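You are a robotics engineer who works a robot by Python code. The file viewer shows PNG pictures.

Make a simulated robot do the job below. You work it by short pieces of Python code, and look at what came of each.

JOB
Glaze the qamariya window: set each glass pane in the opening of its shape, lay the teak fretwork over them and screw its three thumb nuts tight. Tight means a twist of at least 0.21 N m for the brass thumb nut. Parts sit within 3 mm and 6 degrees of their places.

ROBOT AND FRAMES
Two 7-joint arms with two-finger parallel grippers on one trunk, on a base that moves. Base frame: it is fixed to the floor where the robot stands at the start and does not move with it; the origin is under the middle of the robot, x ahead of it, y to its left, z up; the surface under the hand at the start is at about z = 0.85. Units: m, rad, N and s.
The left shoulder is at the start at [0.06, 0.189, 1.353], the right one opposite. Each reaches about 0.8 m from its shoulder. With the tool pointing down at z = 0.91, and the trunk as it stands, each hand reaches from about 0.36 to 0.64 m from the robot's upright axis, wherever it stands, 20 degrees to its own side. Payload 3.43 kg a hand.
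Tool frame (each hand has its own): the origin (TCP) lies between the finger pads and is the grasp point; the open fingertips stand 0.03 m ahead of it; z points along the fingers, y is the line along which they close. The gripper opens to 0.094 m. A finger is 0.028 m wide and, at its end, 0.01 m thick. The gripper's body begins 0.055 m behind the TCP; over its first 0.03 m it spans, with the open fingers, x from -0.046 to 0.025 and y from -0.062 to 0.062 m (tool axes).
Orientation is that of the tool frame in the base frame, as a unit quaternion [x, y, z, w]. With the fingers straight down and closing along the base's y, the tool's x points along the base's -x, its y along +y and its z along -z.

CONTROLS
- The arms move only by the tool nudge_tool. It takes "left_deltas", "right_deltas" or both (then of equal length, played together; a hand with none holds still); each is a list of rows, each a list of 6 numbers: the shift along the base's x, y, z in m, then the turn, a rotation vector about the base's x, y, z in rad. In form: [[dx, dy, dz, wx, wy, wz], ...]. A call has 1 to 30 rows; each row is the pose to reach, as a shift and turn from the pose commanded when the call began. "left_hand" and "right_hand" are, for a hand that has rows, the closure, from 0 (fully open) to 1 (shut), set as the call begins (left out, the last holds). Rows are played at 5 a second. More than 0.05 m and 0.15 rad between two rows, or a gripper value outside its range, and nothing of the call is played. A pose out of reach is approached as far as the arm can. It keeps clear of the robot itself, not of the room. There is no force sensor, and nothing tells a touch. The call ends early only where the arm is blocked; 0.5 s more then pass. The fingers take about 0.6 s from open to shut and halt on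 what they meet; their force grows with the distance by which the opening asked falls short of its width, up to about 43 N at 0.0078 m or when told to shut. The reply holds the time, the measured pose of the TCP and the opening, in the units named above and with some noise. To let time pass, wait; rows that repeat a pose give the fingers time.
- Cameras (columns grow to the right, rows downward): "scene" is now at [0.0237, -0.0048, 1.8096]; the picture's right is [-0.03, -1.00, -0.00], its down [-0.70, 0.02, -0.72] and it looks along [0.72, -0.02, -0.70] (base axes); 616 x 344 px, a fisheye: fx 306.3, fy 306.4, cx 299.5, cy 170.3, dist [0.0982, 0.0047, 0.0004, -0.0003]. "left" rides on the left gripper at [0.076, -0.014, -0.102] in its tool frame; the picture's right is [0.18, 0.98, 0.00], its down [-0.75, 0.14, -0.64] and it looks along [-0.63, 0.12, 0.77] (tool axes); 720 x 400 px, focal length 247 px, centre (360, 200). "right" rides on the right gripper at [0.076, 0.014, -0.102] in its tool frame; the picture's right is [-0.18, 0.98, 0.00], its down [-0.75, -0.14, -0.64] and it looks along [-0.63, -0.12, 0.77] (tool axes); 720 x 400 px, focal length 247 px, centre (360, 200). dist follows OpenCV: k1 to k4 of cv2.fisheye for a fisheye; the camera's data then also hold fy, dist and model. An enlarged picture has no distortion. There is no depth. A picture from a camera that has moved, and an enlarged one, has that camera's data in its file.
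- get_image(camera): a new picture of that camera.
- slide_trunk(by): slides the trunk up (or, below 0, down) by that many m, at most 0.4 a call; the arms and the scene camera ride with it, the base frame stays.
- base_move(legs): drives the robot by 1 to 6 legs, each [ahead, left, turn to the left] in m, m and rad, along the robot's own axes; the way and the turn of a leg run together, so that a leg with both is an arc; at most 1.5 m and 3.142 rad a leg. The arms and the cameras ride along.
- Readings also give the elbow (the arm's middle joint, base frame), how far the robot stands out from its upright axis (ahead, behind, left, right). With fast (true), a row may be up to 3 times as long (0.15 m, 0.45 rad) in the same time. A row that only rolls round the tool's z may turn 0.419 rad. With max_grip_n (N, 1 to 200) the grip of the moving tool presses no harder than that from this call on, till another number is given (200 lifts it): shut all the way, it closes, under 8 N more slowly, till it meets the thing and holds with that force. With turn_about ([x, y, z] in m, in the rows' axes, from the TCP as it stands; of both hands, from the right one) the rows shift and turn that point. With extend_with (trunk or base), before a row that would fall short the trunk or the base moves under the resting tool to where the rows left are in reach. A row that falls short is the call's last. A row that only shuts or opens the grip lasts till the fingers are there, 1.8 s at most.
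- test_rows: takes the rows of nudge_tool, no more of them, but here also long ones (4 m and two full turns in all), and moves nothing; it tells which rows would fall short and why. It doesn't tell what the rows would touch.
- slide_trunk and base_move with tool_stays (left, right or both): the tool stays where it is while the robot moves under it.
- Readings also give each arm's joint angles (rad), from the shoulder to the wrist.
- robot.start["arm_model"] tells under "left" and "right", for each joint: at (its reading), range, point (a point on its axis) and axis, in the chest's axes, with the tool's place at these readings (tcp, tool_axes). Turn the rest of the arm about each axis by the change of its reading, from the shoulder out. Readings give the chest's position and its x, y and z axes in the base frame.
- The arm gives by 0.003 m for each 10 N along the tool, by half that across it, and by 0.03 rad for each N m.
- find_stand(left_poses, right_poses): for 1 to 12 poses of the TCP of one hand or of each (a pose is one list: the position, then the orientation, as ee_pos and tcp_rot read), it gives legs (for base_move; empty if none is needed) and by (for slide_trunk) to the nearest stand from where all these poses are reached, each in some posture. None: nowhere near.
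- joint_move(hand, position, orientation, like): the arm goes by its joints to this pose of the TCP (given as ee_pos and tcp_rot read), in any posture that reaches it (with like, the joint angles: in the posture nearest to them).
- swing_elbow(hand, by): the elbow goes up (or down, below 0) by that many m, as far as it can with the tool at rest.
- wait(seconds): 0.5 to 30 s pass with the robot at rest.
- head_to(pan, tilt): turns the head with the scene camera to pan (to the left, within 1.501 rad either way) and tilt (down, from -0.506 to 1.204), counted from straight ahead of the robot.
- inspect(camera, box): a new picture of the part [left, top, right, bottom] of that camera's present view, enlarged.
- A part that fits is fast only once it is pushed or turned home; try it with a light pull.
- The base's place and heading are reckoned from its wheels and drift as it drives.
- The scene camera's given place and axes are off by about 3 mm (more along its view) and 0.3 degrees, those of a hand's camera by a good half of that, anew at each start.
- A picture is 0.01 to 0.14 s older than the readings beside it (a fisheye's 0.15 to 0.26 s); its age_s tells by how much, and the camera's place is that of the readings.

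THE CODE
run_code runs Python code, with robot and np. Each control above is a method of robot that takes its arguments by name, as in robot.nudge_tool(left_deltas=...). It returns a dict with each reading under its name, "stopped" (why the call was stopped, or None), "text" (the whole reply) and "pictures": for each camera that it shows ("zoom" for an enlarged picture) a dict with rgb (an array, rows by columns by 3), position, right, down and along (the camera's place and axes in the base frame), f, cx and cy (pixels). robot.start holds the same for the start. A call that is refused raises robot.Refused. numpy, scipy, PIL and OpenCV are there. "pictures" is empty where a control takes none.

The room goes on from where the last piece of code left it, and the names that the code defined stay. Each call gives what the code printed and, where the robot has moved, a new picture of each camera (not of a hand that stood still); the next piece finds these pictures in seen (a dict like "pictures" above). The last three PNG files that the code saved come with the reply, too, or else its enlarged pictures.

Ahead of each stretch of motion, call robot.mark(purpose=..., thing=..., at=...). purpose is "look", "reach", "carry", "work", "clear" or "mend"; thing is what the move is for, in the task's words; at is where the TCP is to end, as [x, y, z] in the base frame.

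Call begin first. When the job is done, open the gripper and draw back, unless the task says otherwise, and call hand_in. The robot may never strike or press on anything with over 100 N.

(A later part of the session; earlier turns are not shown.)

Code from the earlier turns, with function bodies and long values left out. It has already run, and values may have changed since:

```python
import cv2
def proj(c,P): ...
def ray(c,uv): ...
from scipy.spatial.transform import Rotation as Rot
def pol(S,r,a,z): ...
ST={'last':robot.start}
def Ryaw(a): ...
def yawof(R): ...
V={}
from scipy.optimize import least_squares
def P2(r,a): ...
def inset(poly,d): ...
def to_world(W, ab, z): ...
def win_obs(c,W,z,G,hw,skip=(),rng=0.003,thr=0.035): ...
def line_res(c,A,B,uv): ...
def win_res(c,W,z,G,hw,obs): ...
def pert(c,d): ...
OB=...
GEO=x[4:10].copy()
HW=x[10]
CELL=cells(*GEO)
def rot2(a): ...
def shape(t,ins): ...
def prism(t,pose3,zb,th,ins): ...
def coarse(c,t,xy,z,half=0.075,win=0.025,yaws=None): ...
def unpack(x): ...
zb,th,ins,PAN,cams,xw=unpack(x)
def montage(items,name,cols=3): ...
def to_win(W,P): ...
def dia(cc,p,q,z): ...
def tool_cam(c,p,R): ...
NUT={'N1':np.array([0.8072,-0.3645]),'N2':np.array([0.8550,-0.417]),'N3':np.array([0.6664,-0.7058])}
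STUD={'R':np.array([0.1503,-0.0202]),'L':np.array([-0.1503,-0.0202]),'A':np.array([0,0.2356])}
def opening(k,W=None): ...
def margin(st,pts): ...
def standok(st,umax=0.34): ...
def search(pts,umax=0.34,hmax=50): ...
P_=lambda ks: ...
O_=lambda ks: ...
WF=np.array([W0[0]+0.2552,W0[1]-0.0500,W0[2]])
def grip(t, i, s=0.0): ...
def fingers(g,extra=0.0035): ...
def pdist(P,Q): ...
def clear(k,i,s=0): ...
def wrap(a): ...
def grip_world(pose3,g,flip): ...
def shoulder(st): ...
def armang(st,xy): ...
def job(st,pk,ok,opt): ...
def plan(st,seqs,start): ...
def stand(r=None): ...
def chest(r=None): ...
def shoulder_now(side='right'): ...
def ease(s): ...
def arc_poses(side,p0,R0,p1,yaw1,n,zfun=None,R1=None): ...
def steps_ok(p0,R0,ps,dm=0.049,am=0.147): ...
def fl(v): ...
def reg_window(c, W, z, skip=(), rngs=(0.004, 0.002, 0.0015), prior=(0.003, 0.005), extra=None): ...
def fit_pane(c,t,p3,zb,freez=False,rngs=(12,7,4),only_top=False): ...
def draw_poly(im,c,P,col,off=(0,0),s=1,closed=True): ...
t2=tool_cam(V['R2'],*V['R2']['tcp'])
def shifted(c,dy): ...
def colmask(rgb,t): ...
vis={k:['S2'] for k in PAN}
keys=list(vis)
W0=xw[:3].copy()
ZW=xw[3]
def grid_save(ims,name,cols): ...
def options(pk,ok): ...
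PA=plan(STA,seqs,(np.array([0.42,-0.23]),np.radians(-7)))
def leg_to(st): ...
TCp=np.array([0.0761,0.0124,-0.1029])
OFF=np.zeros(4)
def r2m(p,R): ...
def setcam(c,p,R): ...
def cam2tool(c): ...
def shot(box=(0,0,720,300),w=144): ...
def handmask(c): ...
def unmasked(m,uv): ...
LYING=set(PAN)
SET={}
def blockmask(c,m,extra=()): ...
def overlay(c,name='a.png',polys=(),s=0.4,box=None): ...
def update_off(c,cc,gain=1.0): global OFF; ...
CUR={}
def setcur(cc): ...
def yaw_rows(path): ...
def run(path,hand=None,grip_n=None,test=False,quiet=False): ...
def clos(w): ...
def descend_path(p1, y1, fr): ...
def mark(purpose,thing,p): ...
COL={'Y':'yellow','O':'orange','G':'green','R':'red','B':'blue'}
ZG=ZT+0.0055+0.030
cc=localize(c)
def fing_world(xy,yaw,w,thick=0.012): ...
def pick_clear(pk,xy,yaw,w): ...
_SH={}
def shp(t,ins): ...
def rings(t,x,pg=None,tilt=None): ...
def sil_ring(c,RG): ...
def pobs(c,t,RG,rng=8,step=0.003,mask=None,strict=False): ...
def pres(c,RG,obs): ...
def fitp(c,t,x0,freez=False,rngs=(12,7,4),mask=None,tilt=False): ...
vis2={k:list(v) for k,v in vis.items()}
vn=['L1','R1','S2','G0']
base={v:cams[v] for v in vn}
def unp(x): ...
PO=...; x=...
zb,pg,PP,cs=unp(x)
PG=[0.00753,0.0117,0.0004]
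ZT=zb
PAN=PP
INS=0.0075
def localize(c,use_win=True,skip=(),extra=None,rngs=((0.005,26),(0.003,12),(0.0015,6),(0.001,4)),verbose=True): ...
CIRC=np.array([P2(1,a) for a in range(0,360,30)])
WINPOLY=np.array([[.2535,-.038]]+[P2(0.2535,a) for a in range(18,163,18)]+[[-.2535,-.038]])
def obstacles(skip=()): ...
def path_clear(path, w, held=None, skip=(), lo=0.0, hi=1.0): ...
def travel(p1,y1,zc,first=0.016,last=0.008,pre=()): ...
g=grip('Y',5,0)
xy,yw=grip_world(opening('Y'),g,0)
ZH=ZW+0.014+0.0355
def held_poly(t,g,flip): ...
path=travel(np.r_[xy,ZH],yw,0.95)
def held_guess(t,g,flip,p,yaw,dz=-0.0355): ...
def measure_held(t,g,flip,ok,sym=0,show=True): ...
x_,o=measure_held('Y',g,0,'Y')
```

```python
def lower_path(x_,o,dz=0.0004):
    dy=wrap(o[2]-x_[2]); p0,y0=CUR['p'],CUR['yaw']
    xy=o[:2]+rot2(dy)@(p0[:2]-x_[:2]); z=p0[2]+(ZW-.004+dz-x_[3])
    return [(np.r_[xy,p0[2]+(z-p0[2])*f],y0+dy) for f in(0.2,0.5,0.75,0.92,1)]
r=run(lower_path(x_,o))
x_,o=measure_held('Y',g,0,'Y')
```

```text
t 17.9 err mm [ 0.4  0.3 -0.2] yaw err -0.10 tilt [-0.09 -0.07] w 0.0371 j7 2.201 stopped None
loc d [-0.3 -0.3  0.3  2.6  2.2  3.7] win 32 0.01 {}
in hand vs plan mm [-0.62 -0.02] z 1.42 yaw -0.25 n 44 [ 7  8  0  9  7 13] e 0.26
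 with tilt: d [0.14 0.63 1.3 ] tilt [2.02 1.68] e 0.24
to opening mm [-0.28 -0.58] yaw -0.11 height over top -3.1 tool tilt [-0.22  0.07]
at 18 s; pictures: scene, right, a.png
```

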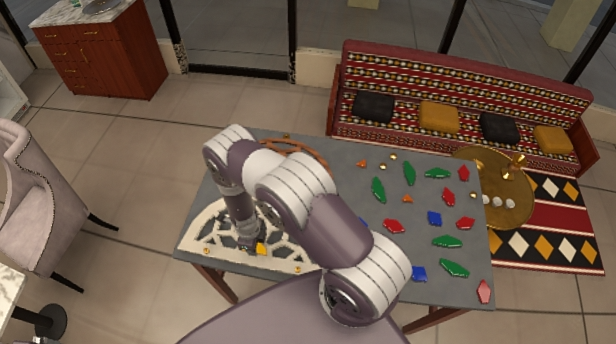

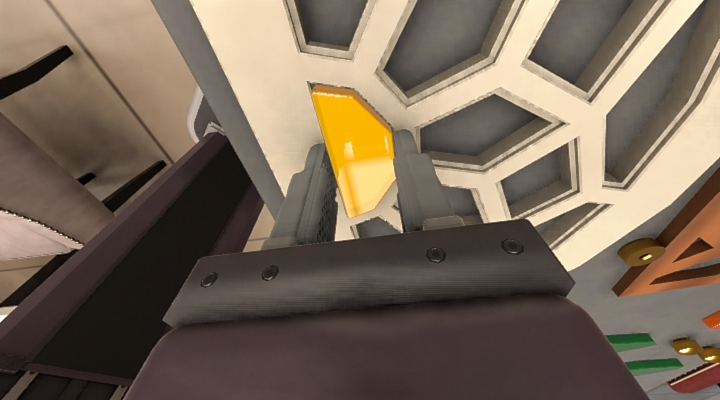

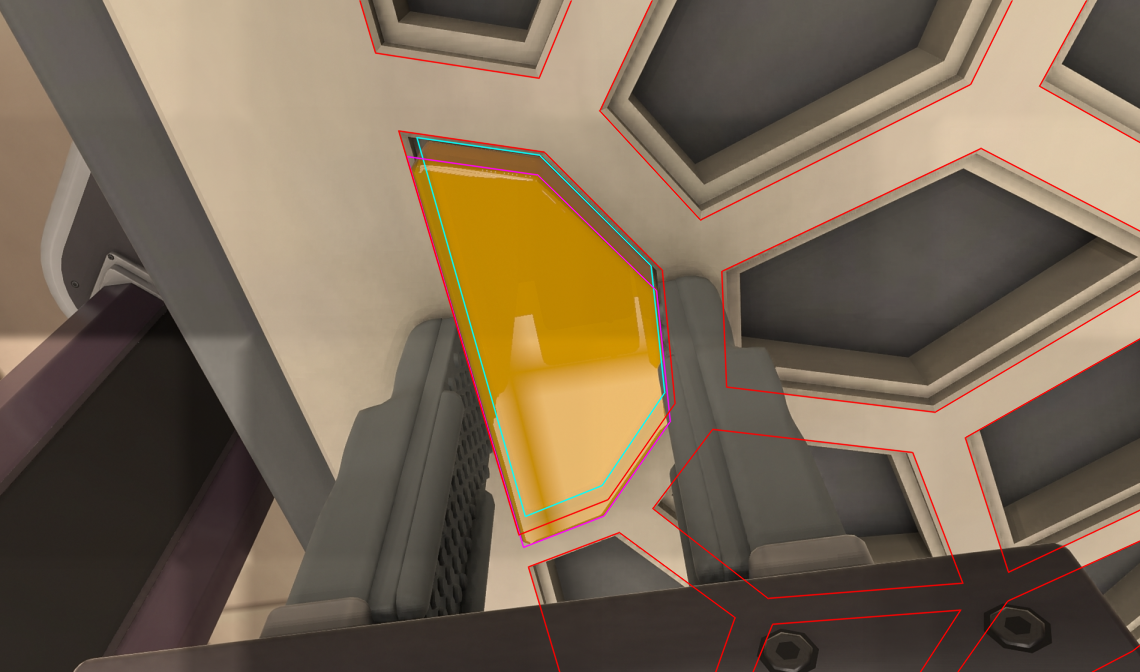

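```python
def jobinfo(j):
    pk,ok,opt=j[:3]; g=grip(pk[0],opt[0],opt[1]); return pk,ok,g,opt[3],opt[2]
def release(j):
    pk,ok,g,flip,sym=jobinfo(j); mark('clear',COL[pk[0]]+' glass pane',CUR['p']+[0,0,.03])
    r=run([(CUR['p'],CUR['yaw'])],hand=clos(ST['last']['right_width']+0.0052)); SET[ok]=opening(ok)
def approach(j,h=0.04):
    pk,ok,g,flip,sym=jobinfo(j); xy,yw=grip_world(PAN[pk],g,flip)
    path=travel(np.r_[xy,ZG+h],yw,0.95,first=0.016 if CUR['p'][2]<0.93 else 0); pc=path_clear(path,ST['last']['right_width'],lo=1/len(path)); print(pk,len(path),'rows; clearance',pc)
    if any(v[0]<4 for v in pc.values()): raise RuntimeError('too close')
    mark('reach',COL[pk[0]]+' glass pane',np.r_[xy,ZG]); run(path,test=True)
def measure_lying(j,show=True):
    pk,ok,g,flip,sym=jobinfo(j); c=shot(); cc=localize(c); update_off(c,cc,0.3); setcur(cc)
    x_,ob,e=fitp(cc,pk[0],np.r_[PAN[pk],ZT],rngs=(14,7,4),mask=cc['hm'])
    xf,obf,ef=fitp(cc,pk[0],x_[:4],freez=True,rngs=(5,4),mask=cc['hm'])
    print('pane vs map mm',((x_[:2]-PAN[pk][:2])*1000).round(2),'yaw',round(np.degrees(wrap(x_[2]-PAN[pk][2])),2),np.bincount([w[0] for w in ob]),'e',round(e,2),'| free z',round((xf[3]-ZT)*1000,2),round(ef,2))
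    PAN[pk]=x_[:3]; ST['cc']=cc
    if show:
        RG=rings(pk[0],x_); u=proj(cc,RG.mean((0,1)))
        overlay(cc,'a.png',[(RG[1],(0,255,255)),(RG[2],(255,0,255))],0.6,[u[0]-600,u[1]-400,u[0]+600,u[1]+400])
ZG=ZT+0.0055+0.030
JA=PA[2]
release(JA[0]); approach(JA[1]); measure_lying(JA[1])
```

```text
t 19.8 err mm [ 0.1 -1.5  0.8] yaw err -0.07 tilt [-0.12 -0.4 ] w 0.0423 j7 2.203 stopped None
O2 18 rows; clearance {}
t 24.5 err mm [ 1.  -1.8 -1. ] yaw err -0.16 tilt [-0.09 -0.07] w 0.0423 j7 1.148 stopped None
loc d [-0.2 -0.7  0.1  2.5  2.2  2.3] win 0 None {'G3': (13, 0.78), 'R1': (38, 1.11), 'O2': (23, 1.48), 'G5': (10, 0.12), 'G2': (37, 0.81), 'B2': (36, 0.6)}
pane vs map mm [0.17 0.44] yaw 0.52 [15 12 12] e 0.22 | free z 0.42 0.09
at 25 s; pictures: scene, right, a.png
```

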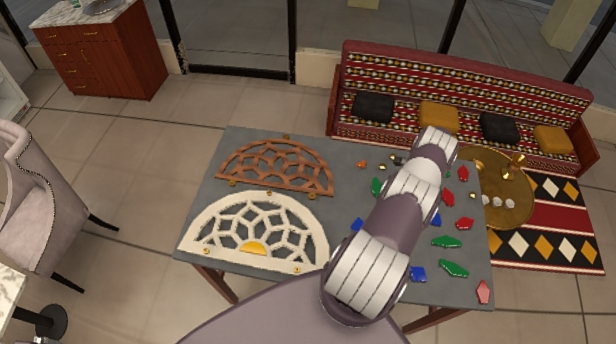

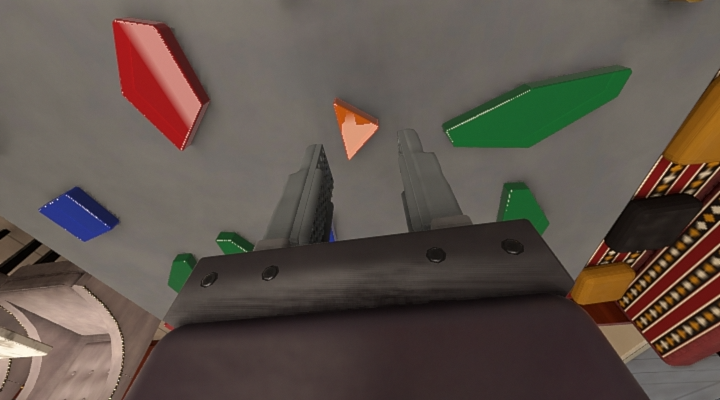

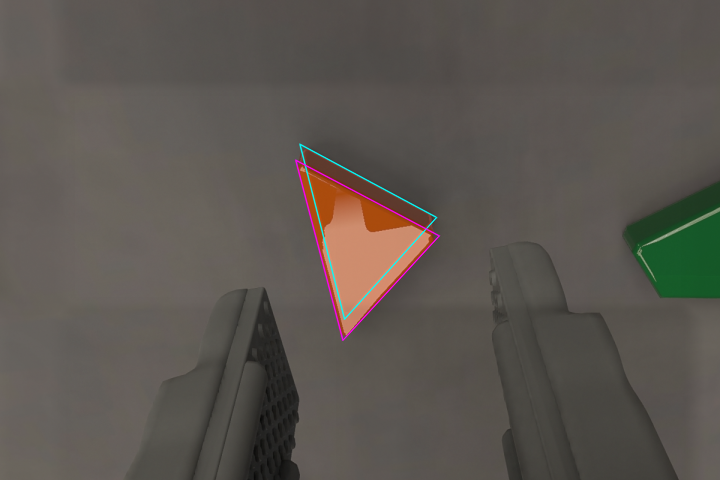

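```python
def pick(j):
    pk,ok,g,flip,sym=jobinfo(j); xy,yw=grip_world(PAN[pk],g,flip); w=g[2]+0.015
    if abs(w-ST['last']['right_width'])<0.004: w=None
    pc=pick_clear(pk,xy,yw,w or ST['last']['right_width']); print('finger gaps',pc)
    if min(pc.values())<3.5: raise RuntimeError('too close')
    run(descend_path(np.r_[xy,ZG],yw,[0.2,0.5,0.76,0.93,1]),hand=None if w is None else clos(w),test=True)
    r=run([(CUR['p'],CUR['yaw'])],hand=1.0,grip_n=20)
    print('width',r['right_width'],'expected',round(g[2],4))
    if abs(r['right_width']-g[2])>0.0035: raise RuntimeError('unexpected width')
    LYING.discard(pk)
def carry(j):
    pk,ok,g,flip,sym=jobinfo(j); o=opening(ok); o[2]+=np.pi*sym; xy,yw=grip_world(o,g,flip)
    path=travel(np.r_[xy,ZH],yw,0.95); pc=path_clear(path,g[2],(held_poly(pk[0],g,flip),-.0355),lo=1/len(path)); print(ok,len(path),'rows; clearance',pc)
    if any(v[0]<3.4 for v in pc.values()): raise RuntimeError('too close')
    mark('carry',COL[pk[0]]+' glass pane',np.r_[xy,ZW-.004+.0355]); run(path,test=True)
    return measure_held(pk[0],g,flip,ok,sym)
pick(JA[1]); x_,o=carry(JA[1])
```

```text
finger gaps {'O2': 6.9}
t 26.4 err mm [-0.9  0.8 -0. ] yaw err -0.18 tilt [-0.31  0.19] w 0.0423 j7 1.145 stopped None
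t 27.9 err mm [-1.3  0.5  0.1] yaw err -0.25 tilt [-0.09 -0.07] w 0.0265 j7 1.14 stopped None
width 0.0265 expected 0.0285
O180 21 rows; clearance {}
t 33.3 err mm [-1.   1.2  1.3] yaw err -0.10 tilt [-0.03 -0.32] w 0.0265 j7 2.761 stopped None
loc d [ 0.9  1.3 -0.6  2.6  2.  -1.2] win 32 0.01 {}
in hand vs plan mm [-0.35  0.76] z 0.35 yaw 0.11 n 22 [ 1 10 11] e 0.14
 with tilt: d [-0.02  0.01  0.07] tilt [-0.43  0.1 ] e 0.11
to opening mm [-0.41 -3.02] yaw 0.06 height over top 15.0 tool tilt [-0.15 -0.17]
at 33 s; pictures: scene, right, a.png
```

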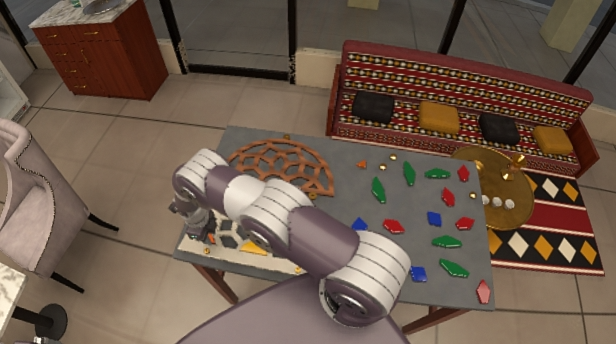

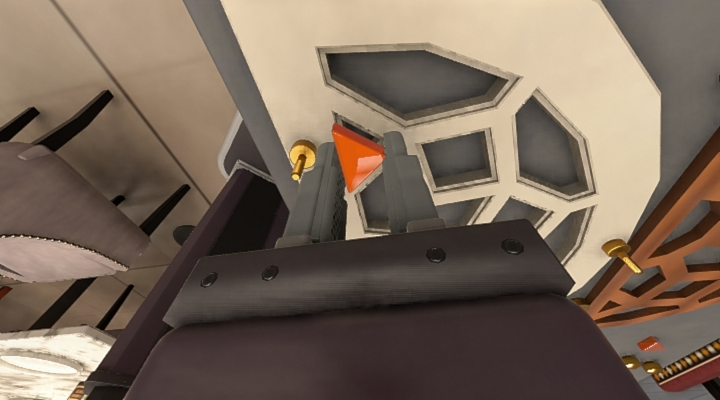

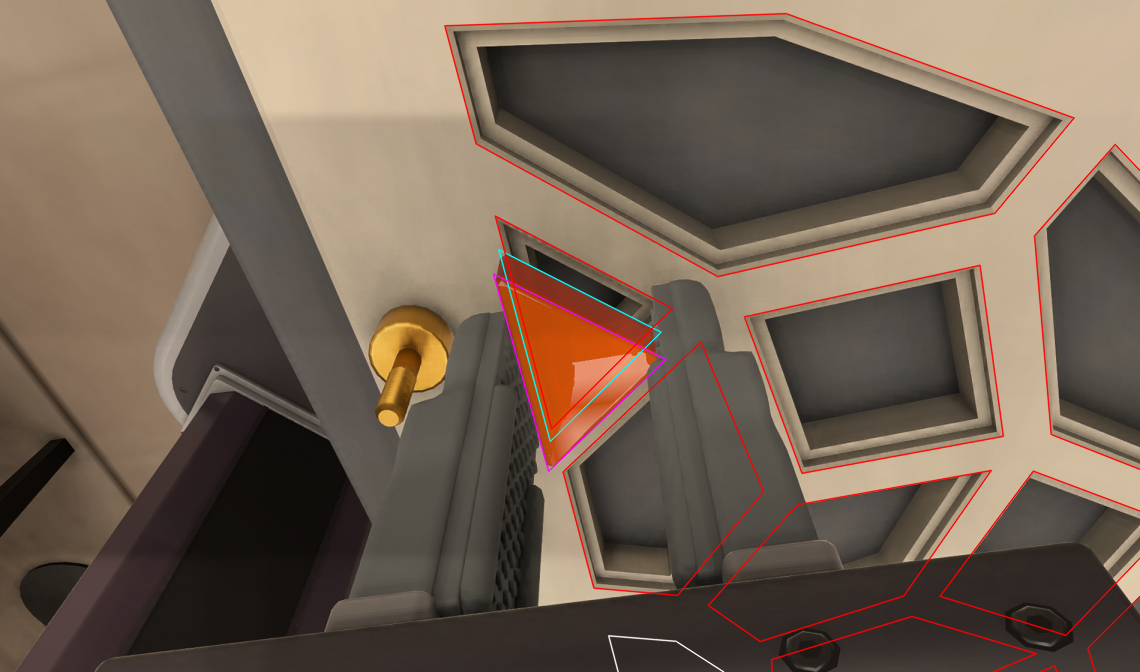

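```python
tt=dict(t2); tt['position']=TCp
for uv in [(797,284),(835,279),(858,292),(880,330),(912,393),(968,398),(1030,505),(1090,605),(1150,705)]:
    d=ray(tt,np.array(uv,float)); out=[]
    for X in(0.0135,0.010):
        P=TCp+d*(X-TCp[0])/d[0]; out.append((round((P[1]-0.03)*1000,1),round((0.03-P[2])*1000,1)))
    print(uv,[tuple(map(float,o_)) for o_ in out])
for uv in [(205,383),(175,388),(150,420),(112,518),(57,538),(0,660)]:
    d=ray(tt,np.array(uv,float)); P=TCp+d*(0.0135-TCp[0])/d[0]; print(uv,round((-P[1]-0.03)*1000,1),round((0.03-P[2])*1000,1))
```

```text
(797, 284) [(4.6, 0.7), (5.8, -6.7)]
(835, 279) [(8.7, 1.1), (10.2, -6.3)]
(858, 292) [(10.3, 5.2), (11.9, -1.9)]
(880, 330) [(10.5, 14.6), (12.1, 7.9)]
(912, 393) [(10.4, 27.9), (11.9, 22.0)]
(968, 398) [(14.8, 30.4), (16.6, 24.7)]
(1030, 505) [(14.7, 48.3), (16.5, 43.5)]
(1090, 605) [(14.7, 61.5), (16.5, 57.5)]
(1150, 705) [(14.7, 72.3), (16.5, 69.0)]
(205, 383) 5.0 -0.3
(175, 388) 8.8 -0.4
(150, 420) 10.3 6.8
(112, 518) 9.8 27.1
(57, 538) 15.1 29.2
(0, 660) 15.0 48.4
at 33 s; pictures: none, as the robot has not moved
```

```python
def place(j,x_,o):
    pk,ok,g,flip,sym=jobinfo(j); rel=x_[3]-CUR['p'][2]
    run(lower_path(x_,o)); zc=CUR['p'][2]
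    x2,o=measure_held(pk[0],g,flip,ok,sym,show=False)
    hz=CUR['p'][2]+rel-ZW
    print('seat: by tool',round(hz*1000,2),'by pane',round((x2[3]-ZW)*1000,2),'tip over top',round((CUR['p'][2]-.03-ZW)*1000,2))
    u=proj(ST['cc'],np.r_[o[:2],ZW]); overlay(ST['cc'],'seat.png',[],0.5,[u[0]-700,u[1]-450,u[0]+700,u[1]+450])
    if hz>-0.0024 or x2[3]-ZW>-0.0018 or np.linalg.norm(x2[:2]-o[:2])>0.0016: raise RuntimeError('not seated')
    release(j)
place(JA[1],x_,o); approach(JA[2]); measure_lying(JA[2])
```

```text
t 34.8 err mm [ 1.5  0.4 -0.8] yaw err -0.17 tilt [0. 0.] w 0.0265 j7 2.752 stopped None
loc d [-0.3 -0.5  0.7 -1.   2.1  2.3] win 27 0.0 {}
in hand vs plan mm [0.44 0.25] z -0.42 yaw 0.19 n 22 [ 1 10 11] e 0.11
 with tilt: d [-0.01 -0.01 -0.01] tilt [-0.08  0.02] e 0.1
to opening mm [-0.53  0.95] yaw -0.05 height over top -4.3 tool tilt [-0.12 -0.06]
seat: by tool -3.53 by pane -4.3 tip over top 1.63
t 35.4 err mm [-1.9 -1.6  0.4] yaw err -0.10 tilt [-0.02 -0.16] w 0.0316 j7 2.754 stopped None
G5 26 rows; clearance {}
t 41.7 err mm [-0.2 -1.2  0.9] yaw err 0.30 tilt [-0.06  0.1 ] w 0.0316 j7 0.744 stopped None
loc d [-1.7 -2.1  0.8  6.5  2.9  1.2] win 0 None {'R3': (38, 0.23), 'G5': (39, 0.39), 'G4': (19, 0.6)}
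pane vs map mm [ 0.03 -0.02] yaw 0.02 [18  5  7 19  0 18] e 0.35 | free z 0.42 0.22
at 42 s; pictures: scene, right, seat.png, a.png
```

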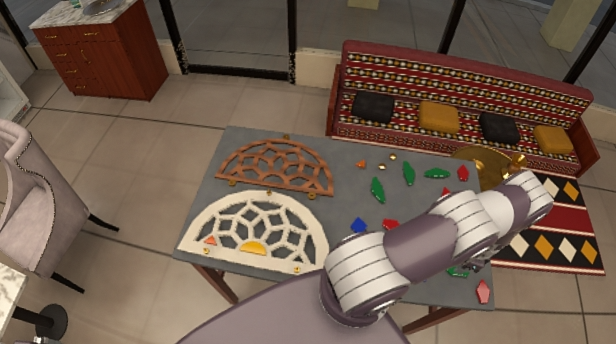

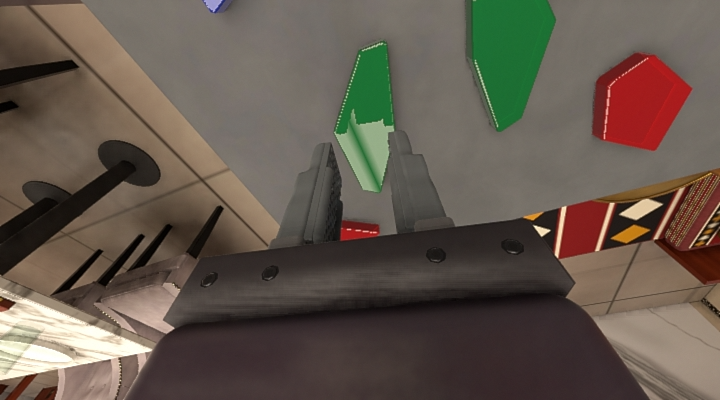

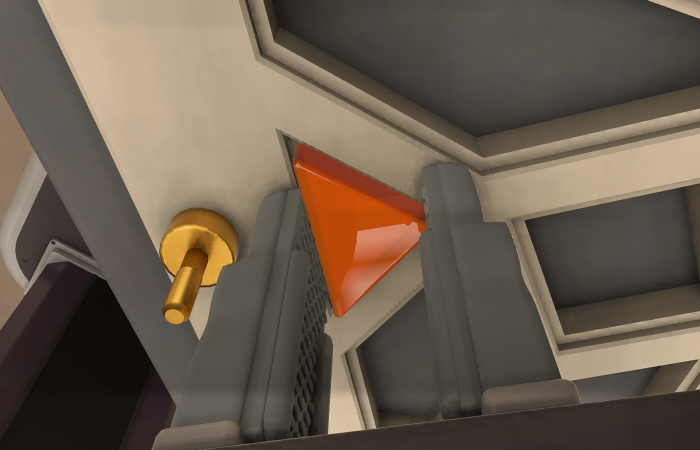

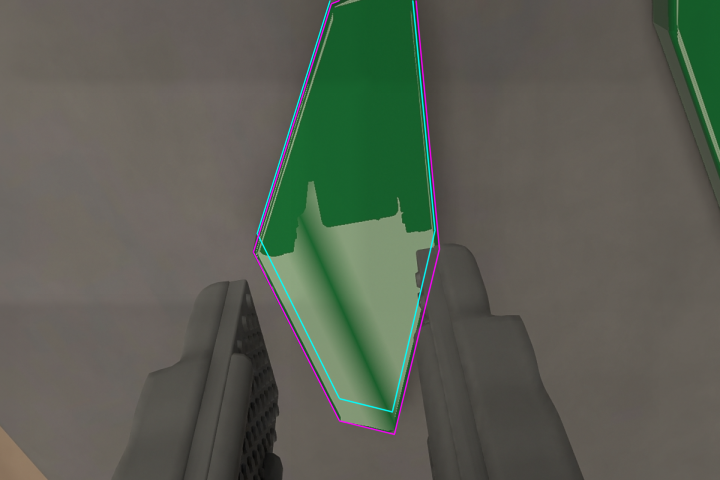

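```python
pick(JA[2]); x_,o=carry(JA[2])
```

```text
finger gaps {'G5': 7.5}
t 43.0 err mm [ 1.2 -0.9 -0.5] yaw err -0.12 tilt [-0.19  0.29] w 0.0595 j7 0.757 stopped None
t 44.5 err mm [ 1.   1.2 -1.2] yaw err -0.28 tilt [-0.22  0.13] w 0.0439 j7 0.764 stopped None
width 0.0439 expected 0.0444
G126 24 rows; clearance {}
t 50.3 err mm [1.6 0.5 0.1] yaw err -0.41 tilt [-0.16 -0.05] w 0.0439 j7 1.707 stopped None
loc d [ 0.3  1.8 -0.5 -0.9  2.3  2.5] win 53 0.02 {}
in hand vs plan mm [ 0.87 -0.03] z 0.55 yaw -0.01 n 54 [14  0 12 10  0 18] e 0.31
 with tilt: d [ 0.02 -0.89 -0.78] tilt [-1.41  3.08] e 0.1
to opening mm [-2.3 -1.5] yaw 0.27 height over top 14.1 tool tilt [-0.29 -0.1 ]
at 50 s; pictures: scene, right, a.png
```

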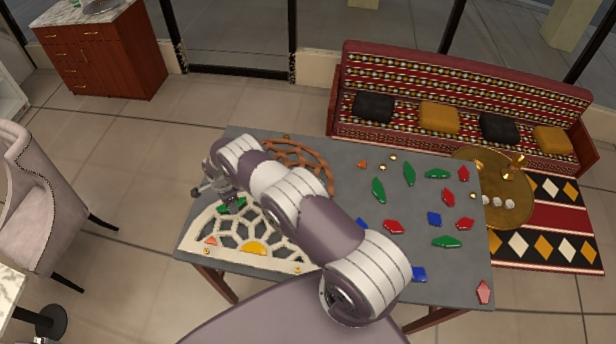

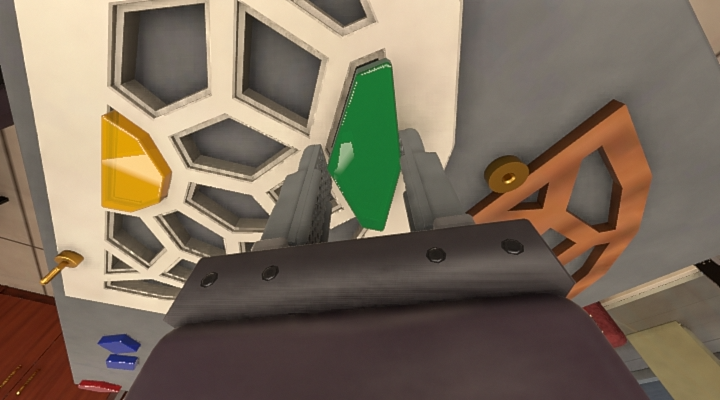

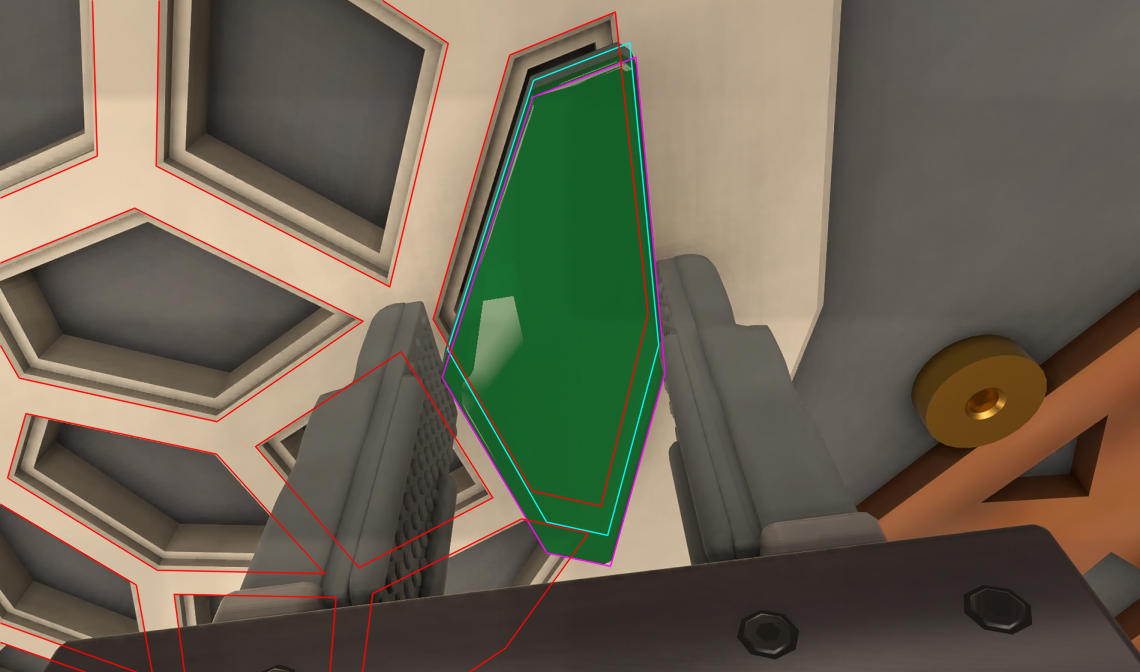

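```python
place(JA[2],x_,o); approach(JA[3]); measure_lying(JA[3])
```

```text
t 51.6 err mm [-0.9  0.4 -0.6] yaw err -0.38 tilt [-0.05 -0.1 ] w 0.0439 j7 1.71 stopped None
loc d [ 0.9 -0.9  0.4 -0.2  3.6  1.4] win 43 0.01 {}
in hand vs plan mm [ 1.09 -0.07] z 0.16 yaw -0.01 n 54 [14  0 12 10  0 18] e 0.28
 with tilt: d [ 0.01 -0.76 -0.61] tilt [-1.09  2.57] e 0.08
to opening mm [0.23 0.74] yaw 0.3 height over top -4.3 tool tilt [-0.26 -0.11]
seat: by tool -3.95 by pane -4.35 tip over top 1.0
t 52.6 err mm [-1.2  1.3 -1. ] yaw err 0.09 tilt [-0.11 -0.2 ] w 0.0492 j7 1.714 stopped None
G1 17 rows; clearance {}
t 57.0 err mm [-0.1 -1.  -0.6] yaw err 0.35 tilt [-0.12 -0.11] w 0.0492 j7 -0.387 stopped None
loc d [-4.6 -1.4  0.9 -0.  -0.4  5.1] win 0 None {'G3': (38, 0.56), 'B4': (6, 4.3), 'G2': (17, 0.47), 'R2': (23, 1.48), 'G1': (47, 2.19)}
pane vs map mm [0.08 0.15] yaw 0.48 [18  5 19 19  5 18] e 2.22 | free z -2.85 0.49
at 57 s; pictures: scene, right, seat.png, a.png
```

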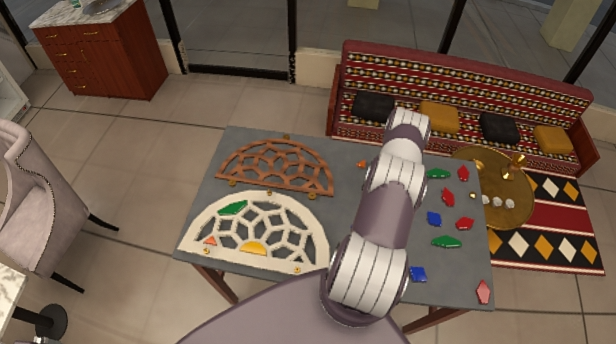

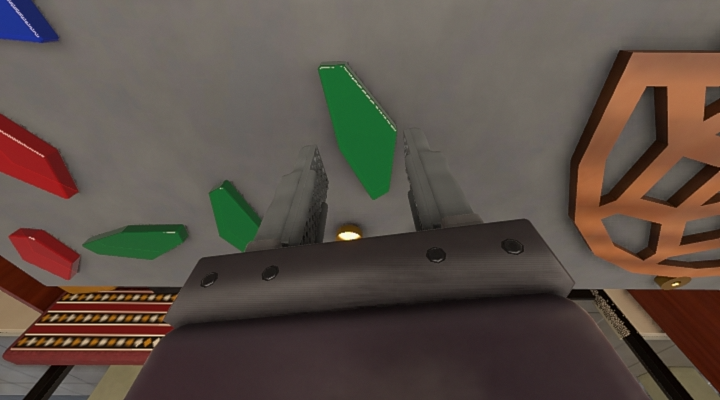

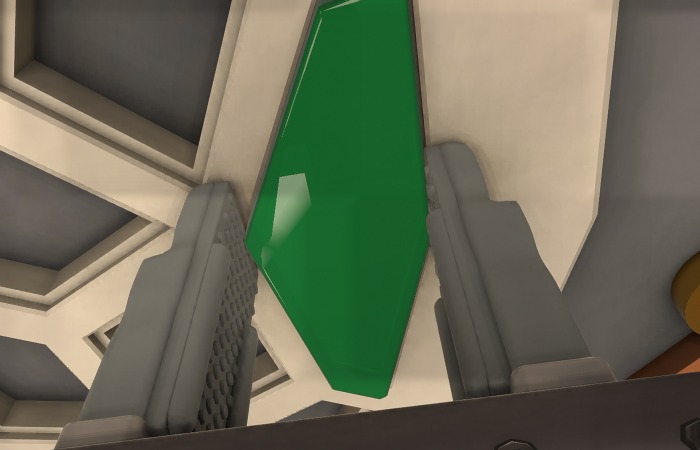

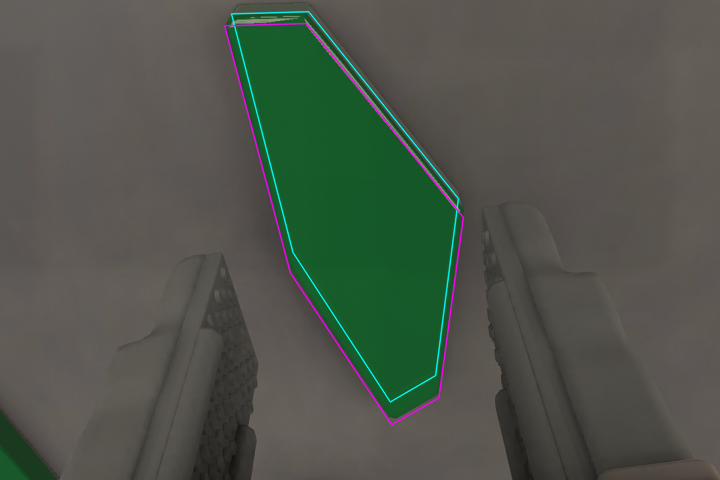

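```python
def pobs(c,t,RG,rng=8,step=0.003,mask=None,amb=None):
    if amb is None: amb=rng<=7
    lv=sil_ring(c,RG); obs=[]; n=RG.shape[1]; cen=proj(c,RG.mean((0,1))); H,Wd=c['rgb'].shape[:2]
    up=RG[2,0]-RG[1,0]; up/=np.linalg.norm(up)
    for i in range(n):
        j_=(i+1)%n; A,B=RG[lv[i],i],RG[lv[i],j_]; L=np.linalg.norm(B-A); m=0.0035/L
        no=np.cross(B-A,up)/L; v=c['position']-(A+B)/2; cs_=v@no/np.linalg.norm(v)
        two=lv[i]<2 and cs_<0.45
        a,b=proj(c,A),proj(c,B); e=(b-a)/np.linalg.norm(b-a); nr=np.array([e[1],-e[0]])
        if nr@(a-cen)<0: nr=-nr
        gap=abs((proj(c,(RG[2,i]+RG[2,j_])/2)-a)@nr) if two else 0
        if two and not amb and gap>4: continue
        side=[]
        for s_ in np.linspace(m,1-m,max(2,int(L/step))):
            p=proj(c,A+(B-A)*s_)
            if not(rng+5<p[0]<Wd-rng-5 and rng+5<p[1]<H-rng-5): continue
            if mask is not None and not unmasked(mask,p): continue
            o=np.arange(-rng-5-gap,rng+5.01,0.25)
            uv=(p+o[None,:,None]*nr+np.arange(-2,3)[:,None,None]*e).astype(np.float32)
            S=cv2.remap(c['rgb'],uv[...,0],uv[...,1],cv2.INTER_LINEAR)
            mk=colmask(S,t).mean(0); S=S.astype(float).mean(0); ins=np.where(mk>0.5)[0]
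            if len(ins)<4 or ins[-1]>len(o)-18 or ins[-1]<14: continue
            j=ins[-1]; ci=S[j-14:j-8].mean(0); co=S[j+10:j+16].mean(0); d=co-ci
            if np.linalg.norm(d)<15: continue
            g=(S-ci)@d/(d@d); seg=np.clip(g[j-10:j+12],0,1); off=o[j-10]-0.125+0.25*(1-seg).sum()
            side.append(p+nr*off)
        if not side: continue
        l=lv[i]
        if two:
            med=[np.median(abs(line_res(c,RG[k,i],RG[k,j_],np.array(side)))) for k in(lv[i],2)]
            l=(lv[i],2)[int(np.argmin(med))]
            if min(med)>max(1.5,rng/3) and amb: continue
            if l==2: side=side[::3]
        obs+=[(i,l,q) for q in side]
    return obs
PAN['G1']=PP['G1'].copy() if False else np.array([0.7048,-0.3286,np.radians(277.6)])
measure_lying(JA[3])
```

```text
loc d [-0.1 -0.3  0.2 -2.7  4.3 -4.4] win 0 None {'G3': (38, 0.71), 'B4': (8, 0.37), 'G2': (16, 0.47), 'R2': (23, 1.14), 'G1': (41, 0.27)}
pane vs map mm [-0.03  0.01] yaw 0.0 [ 6  2 19 19  5 18] e 0.27 | free z -0.18 0.26
at 57 s; pictures: a.png
```

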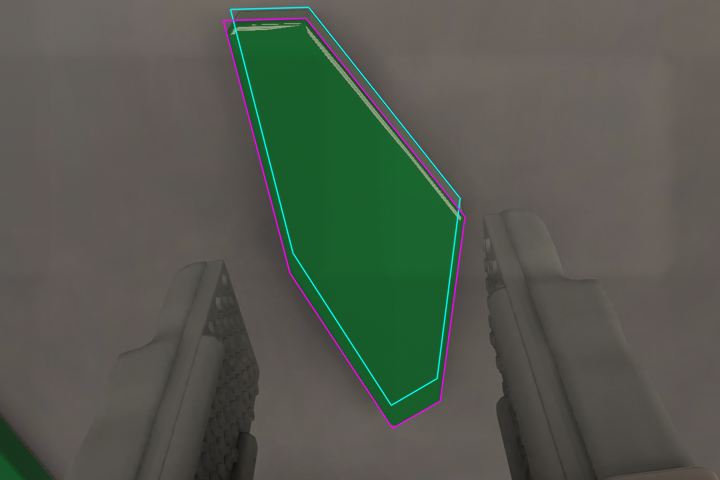

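```python
pick(JA[3]); x_,o=carry(JA[3])
```

```text
finger gaps {'G1': 7.5}
t 58.3 err mm [-0.2  1.5 -0.2] yaw err 0.39 tilt [-0.   -0.11] w 0.0588 j7 -0.384 stopped None
t 59.8 err mm [-1.1  1.4  0.4] yaw err 0.05 tilt [ 0.11 -0.23] w 0.0439 j7 -0.375 stopped None
width 0.0439 expected 0.0444
G90 13 rows; clearance {'studA': (3.8, 11.25)}
t 62.9 err mm [0.3 2.8 1.1] yaw err 0.01 tilt [-0.09 -0.07] w 0.0439 j7 -0.721 stopped None
loc d [ 1.  -0.5 -0.8 -0.9 -2.5  2.1] win 37 0.05 {}
in hand vs plan mm [-0.53  0.23] z 0.32 yaw -0.21 n 41 [ 6  0 11 15  0  9] e 0.05
 with tilt: d [ 0.04  0.02 -0.03] tilt [-0.08 -0.18] e 0.03
to opening mm [-1.03 -1.79] yaw 0.08 height over top 14.6 tool tilt [ 0.05 -0.12]
at 63 s; pictures: scene, right, a.png
```

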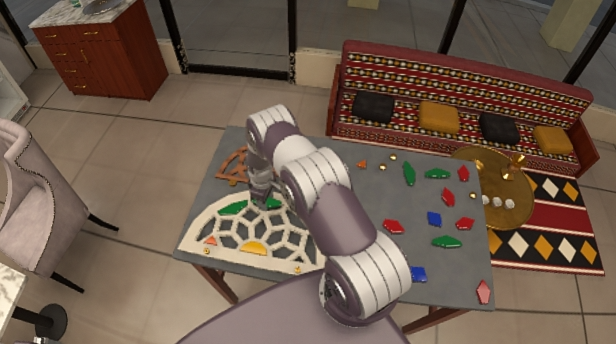

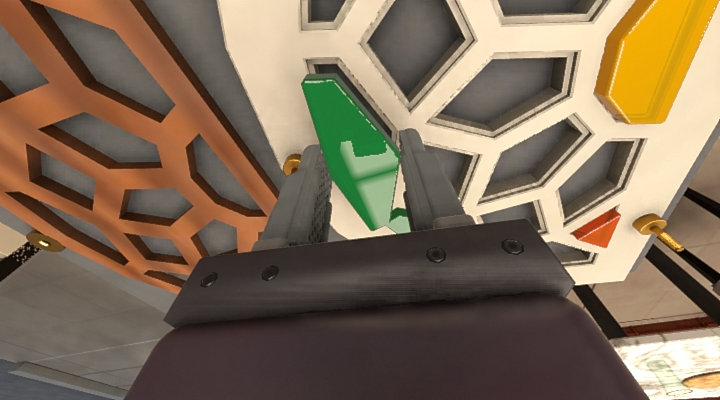

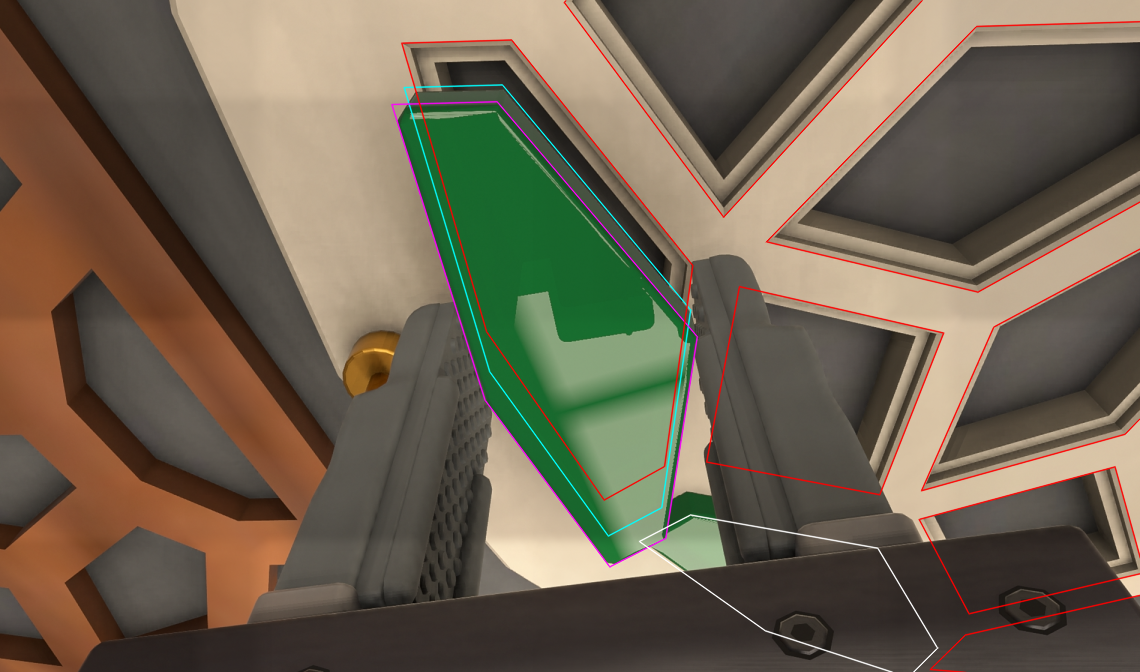

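```python
def path_clear(path,w,held=None,skip=(),lo=0.0,hi=1.0):
    pts=[(CUR['p'],CUR['yaw'])]+list(path); best={}; O=obstacles(skip); n=len(pts)-1
    for u in np.arange(lo*n,hi*n+1e-6,0.25):
        i=min(int(u),n-1); f=u-i; p=pts[i][0]*(1-f)+np.array(pts[i+1][0])*f; y=pts[i][1]+wrap(pts[i+1][1]-pts[i][1])*f
        B=[(F,p[2]-.03) for F in fing_world(p[:2],y,w,0.011)]+[(F,p[2]-.003) for F in fing_world(p[:2],y,w,0.016)]
        if held is not None: B.append((held[0]@rot2(y).T+p[:2],p[2]+held[1]))
        for nm,Q,zt in O:
            for F,zb_ in B:
                if zb_-zt>0.015 or np.linalg.norm(F.mean(0)-Q.mean(0))>(0.4 if nm in('window','fret') else 0.14): continue
                d=max(pdist(F,Q),zb_-zt)
                if d<best.get(nm,(0.008,))[0]: best[nm]=(d,u)
    return {k:(round(float(v[0])*1000,1),float(v[1])) for k,v in best.items()}
place(JA[3],x_,o); approach(JA[4]); measure_lying(JA[4])
```

```text
t 64.2 err mm [-1.7 -0.5 -0.4] yaw err -0.17 tilt [-0.09 -0.07] w 0.0439 j7 -0.717 stopped None
loc d [ 1.1  0.7  1.  -2.2 -2.9 -0.1] win 27 0.02 {}
in hand vs plan mm [-0.6   0.25] z 0.53 yaw -0.27 n 44 [ 6  0 11 14  0 13] e 0.07
 with tilt: d [ 0.06  0.05 -0.11] tilt [ 0.14 -0.14] e 0.06
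to opening mm [0.33 0.06] yaw 0.24 height over top -2.8 tool tilt [ 0.07 -0.19]
seat: by tool -3.03 by pane -2.83 tip over top 2.14
t 65.5 err mm [-0.4 -1.  -1.8] yaw err 0.00 tilt [-0.19 -0.13] w 0.049 j7 -0.717 stopped None
G4 19 rows; clearance {'studA': (3.5, 1.5)}
Traceback (most recent call last):
  File "code44", line 14, in <module>
    place(JA[3],x_,o); approach(JA[4]); measure_lying(JA[4])
                       ~~~~~~~~^^^^^^^
  File "code36", line 10, in approach
    if any(v[0]<4 for v in pc.values()): raise RuntimeError('too close')
                                         ^^^^^^^^^^^^^^^^^^^^^^^^^^^^^^^
RuntimeError: too close
at 66 s; pictures: scene, right, seat.png
```

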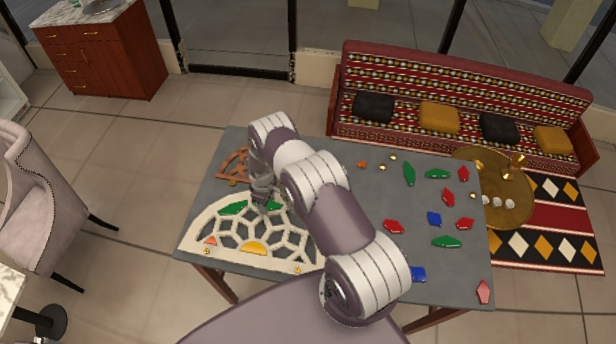

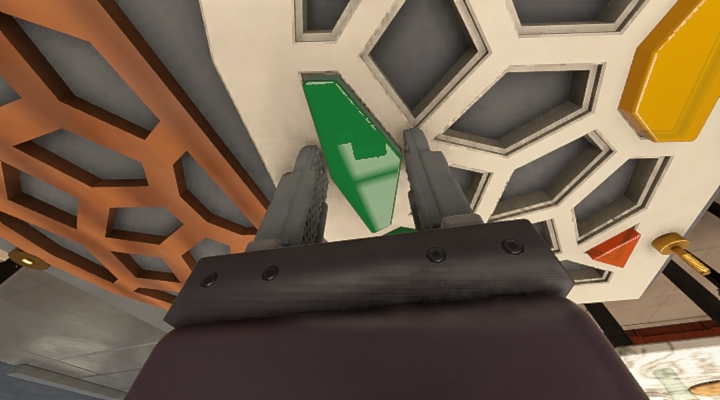

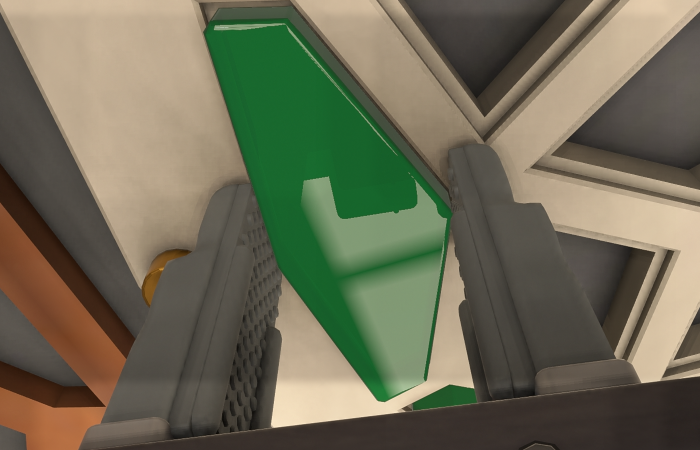

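```python
def approach(j,h=0.04):
    pk,ok,g,flip,sym=jobinfo(j); xy,yw=grip_world(PAN[pk],g,flip)
    for first in(0.016,0.036):
        path=travel(np.r_[xy,ZG+h],yw,0.95,first=first if CUR['p'][2]<0.93 else 0); pc=path_clear(path,ST['last']['right_width'],lo=1/len(path))
        if all(v[0]>=6 for v in pc.values()): break
    print(pk,len(path),'rows; clearance',pc)
    if any(v[0]<4 for v in pc.values()): raise RuntimeError('too close')
    mark('reach',COL[pk[0]]+' glass pane',np.r_[xy,ZG]); run(path,test=True)
approach(JA[4]); measure_lying(JA[4])
```

```text
G4 19 rows; clearance {}
t 70.4 err mm [-0.2 -1.1  0.6] yaw err 0.45 tilt [0. 0.] w 0.049 j7 -2.623 stopped None
loc d [-2.3 -1.2 -0.7  1.8 -0.2 -2.8] win 0 None {'G3': (19, 0.59), 'R3': (17, 0.9), 'B4': (21, 0.61), 'G2': (42, 0.56), 'R2': (18, 3.23), 'G4': (47, 0.49)}
pane vs map mm [-0.01  0.14] yaw -0.02 [18  5 19 19  0 18] e 0.38 | free z -0.14 0.4
at 70 s; pictures: scene, right, a.png
```

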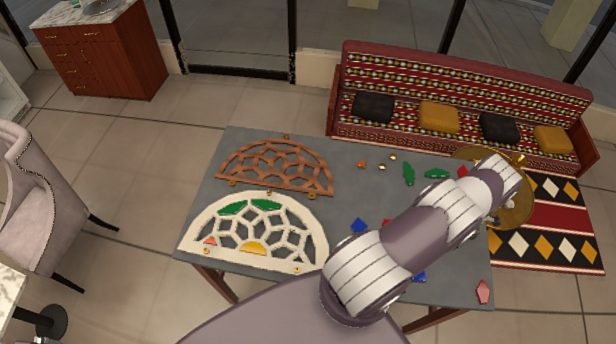

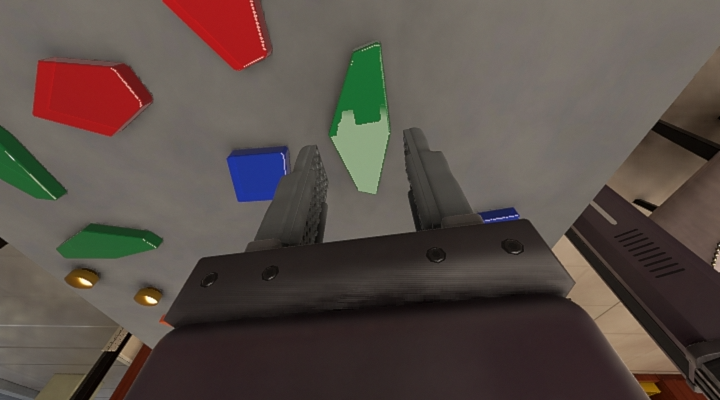

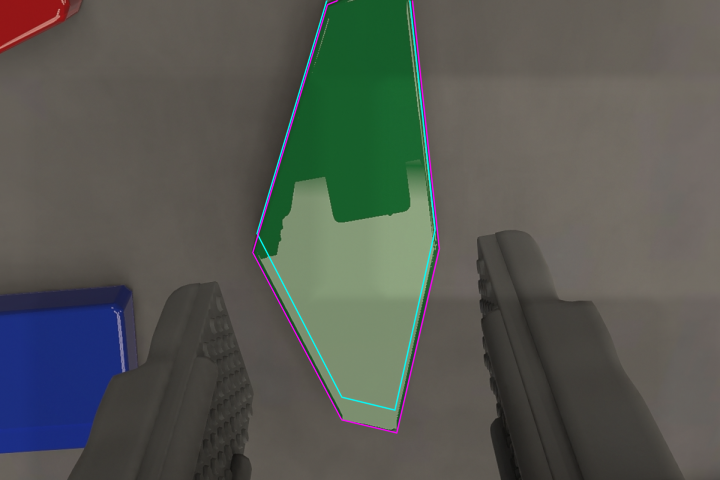

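```python
pick(JA[4]); x_,o=carry(JA[4])
```

```text
finger gaps {'G4': 7.5}
t 71.7 err mm [ 0.9  1.1 -2.1] yaw err -0.21 tilt [-0.16  0.16] w 0.0589 j7 -2.608 stopped None
t 73.1 err mm [ 0.9  0.8 -1.8] yaw err -0.21 tilt [-0.08  0.24] w 0.0441 j7 -2.611 stopped None
width 0.0441 expected 0.0444
G162 25 rows; clearance {}
t 79.4 err mm [ 0.1  1.3 -0.8] yaw err -0.01 tilt [0. 0.] w 0.0441 j7 1.295 stopped None
loc d [ 1.8  2.7  0.1 -0.7  1.8 -2.3] win 54 0.08 {}
in hand vs plan mm [-1.66  0.14] z 2.21 yaw 0.08 n 44 [11  0 14 13  0  6] e 0.07
 with tilt: d [ 0.38 -0.23 -0.34] tilt [-0.35  0.34] e 0.05
to opening mm [-0.17 -4.41] yaw 0.07 height over top 15.5 tool tilt [-0.1  -0.04]
at 79 s; pictures: scene, right, a.png
```

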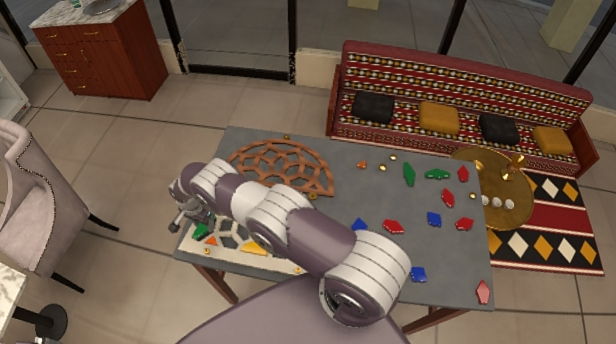

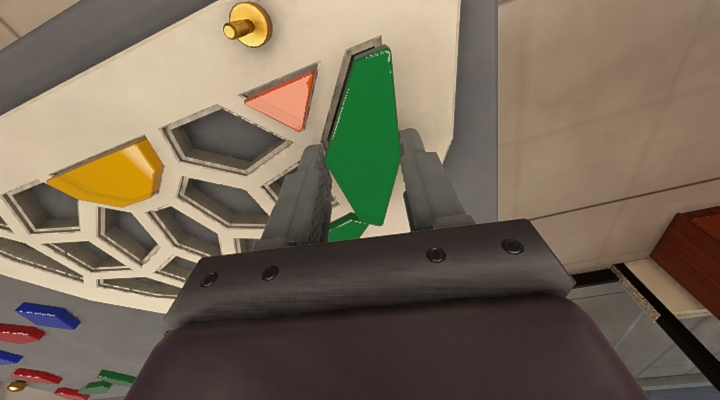

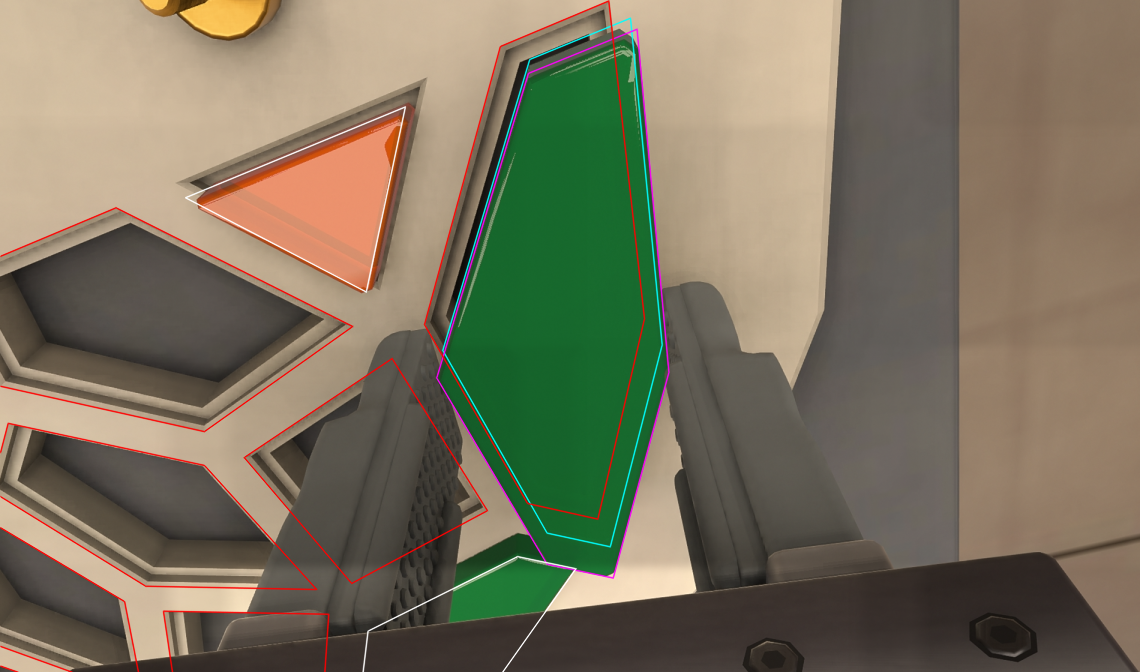

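```python
def lower_path(x_,o,dz=0.0004):
    dy=wrap(o[2]-x_[2]); p0,y0=CUR['p'],CUR['yaw']
    xy=o[:2]+rot2(dy)@(p0[:2]-x_[:2]); z=max(p0[2]+(ZW-.004+dz-x_[3]),ZW+0.0304)
    return [(np.r_[xy,p0[2]+(z-p0[2])*f],y0+dy) for f in(0.2,0.5,0.75,0.92,1)]
place(JA[4],x_,o); approach(JA[5]); measure_lying(JA[5])
```

```text
t 80.7 err mm [0.9 0.1 2. ] yaw err 0.14 tilt [ 0.11 -0.02] w 0.0441 j7 1.288 stopped None
loc d [-0.  -0.  -0.6 -1.1  2.3 -1.7] win 46 0.06 {}
in hand vs plan mm [-1.59  0.1 ] z 3.16 yaw 0.17 n 49 [14  0 14 13  2  6] e 0.55
 with tilt: d [ 0.71 -0.29 -1.24] tilt [-0.95 -1.44] e 0.22
to opening mm [-0.67  0.22] yaw -0.13 height over top -0.7 tool tilt [-0.02 -0.08]
seat: by tool -1.61 by pane -0.66 tip over top 1.67
Traceback (most recent call last):
  File "code47", line 6, in <module>
    place(JA[4],x_,o); approach(JA[5]); measure_lying(JA[5])
    ~~~~~^^^^^^^^^^^^
  File "code39", line 9, in place
    if hz>-0.0024 or x2[3]-ZW>-0.0018 or np.linalg.norm(x2[:2]-o[:2])>0.0016: raise RuntimeError('not seated')
                                                                              ^^^^^^^^^^^^^^^^^^^^^^^^^^^^^^^^
RuntimeError: not seated
at 81 s; pictures: scene, right, seat.png
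```

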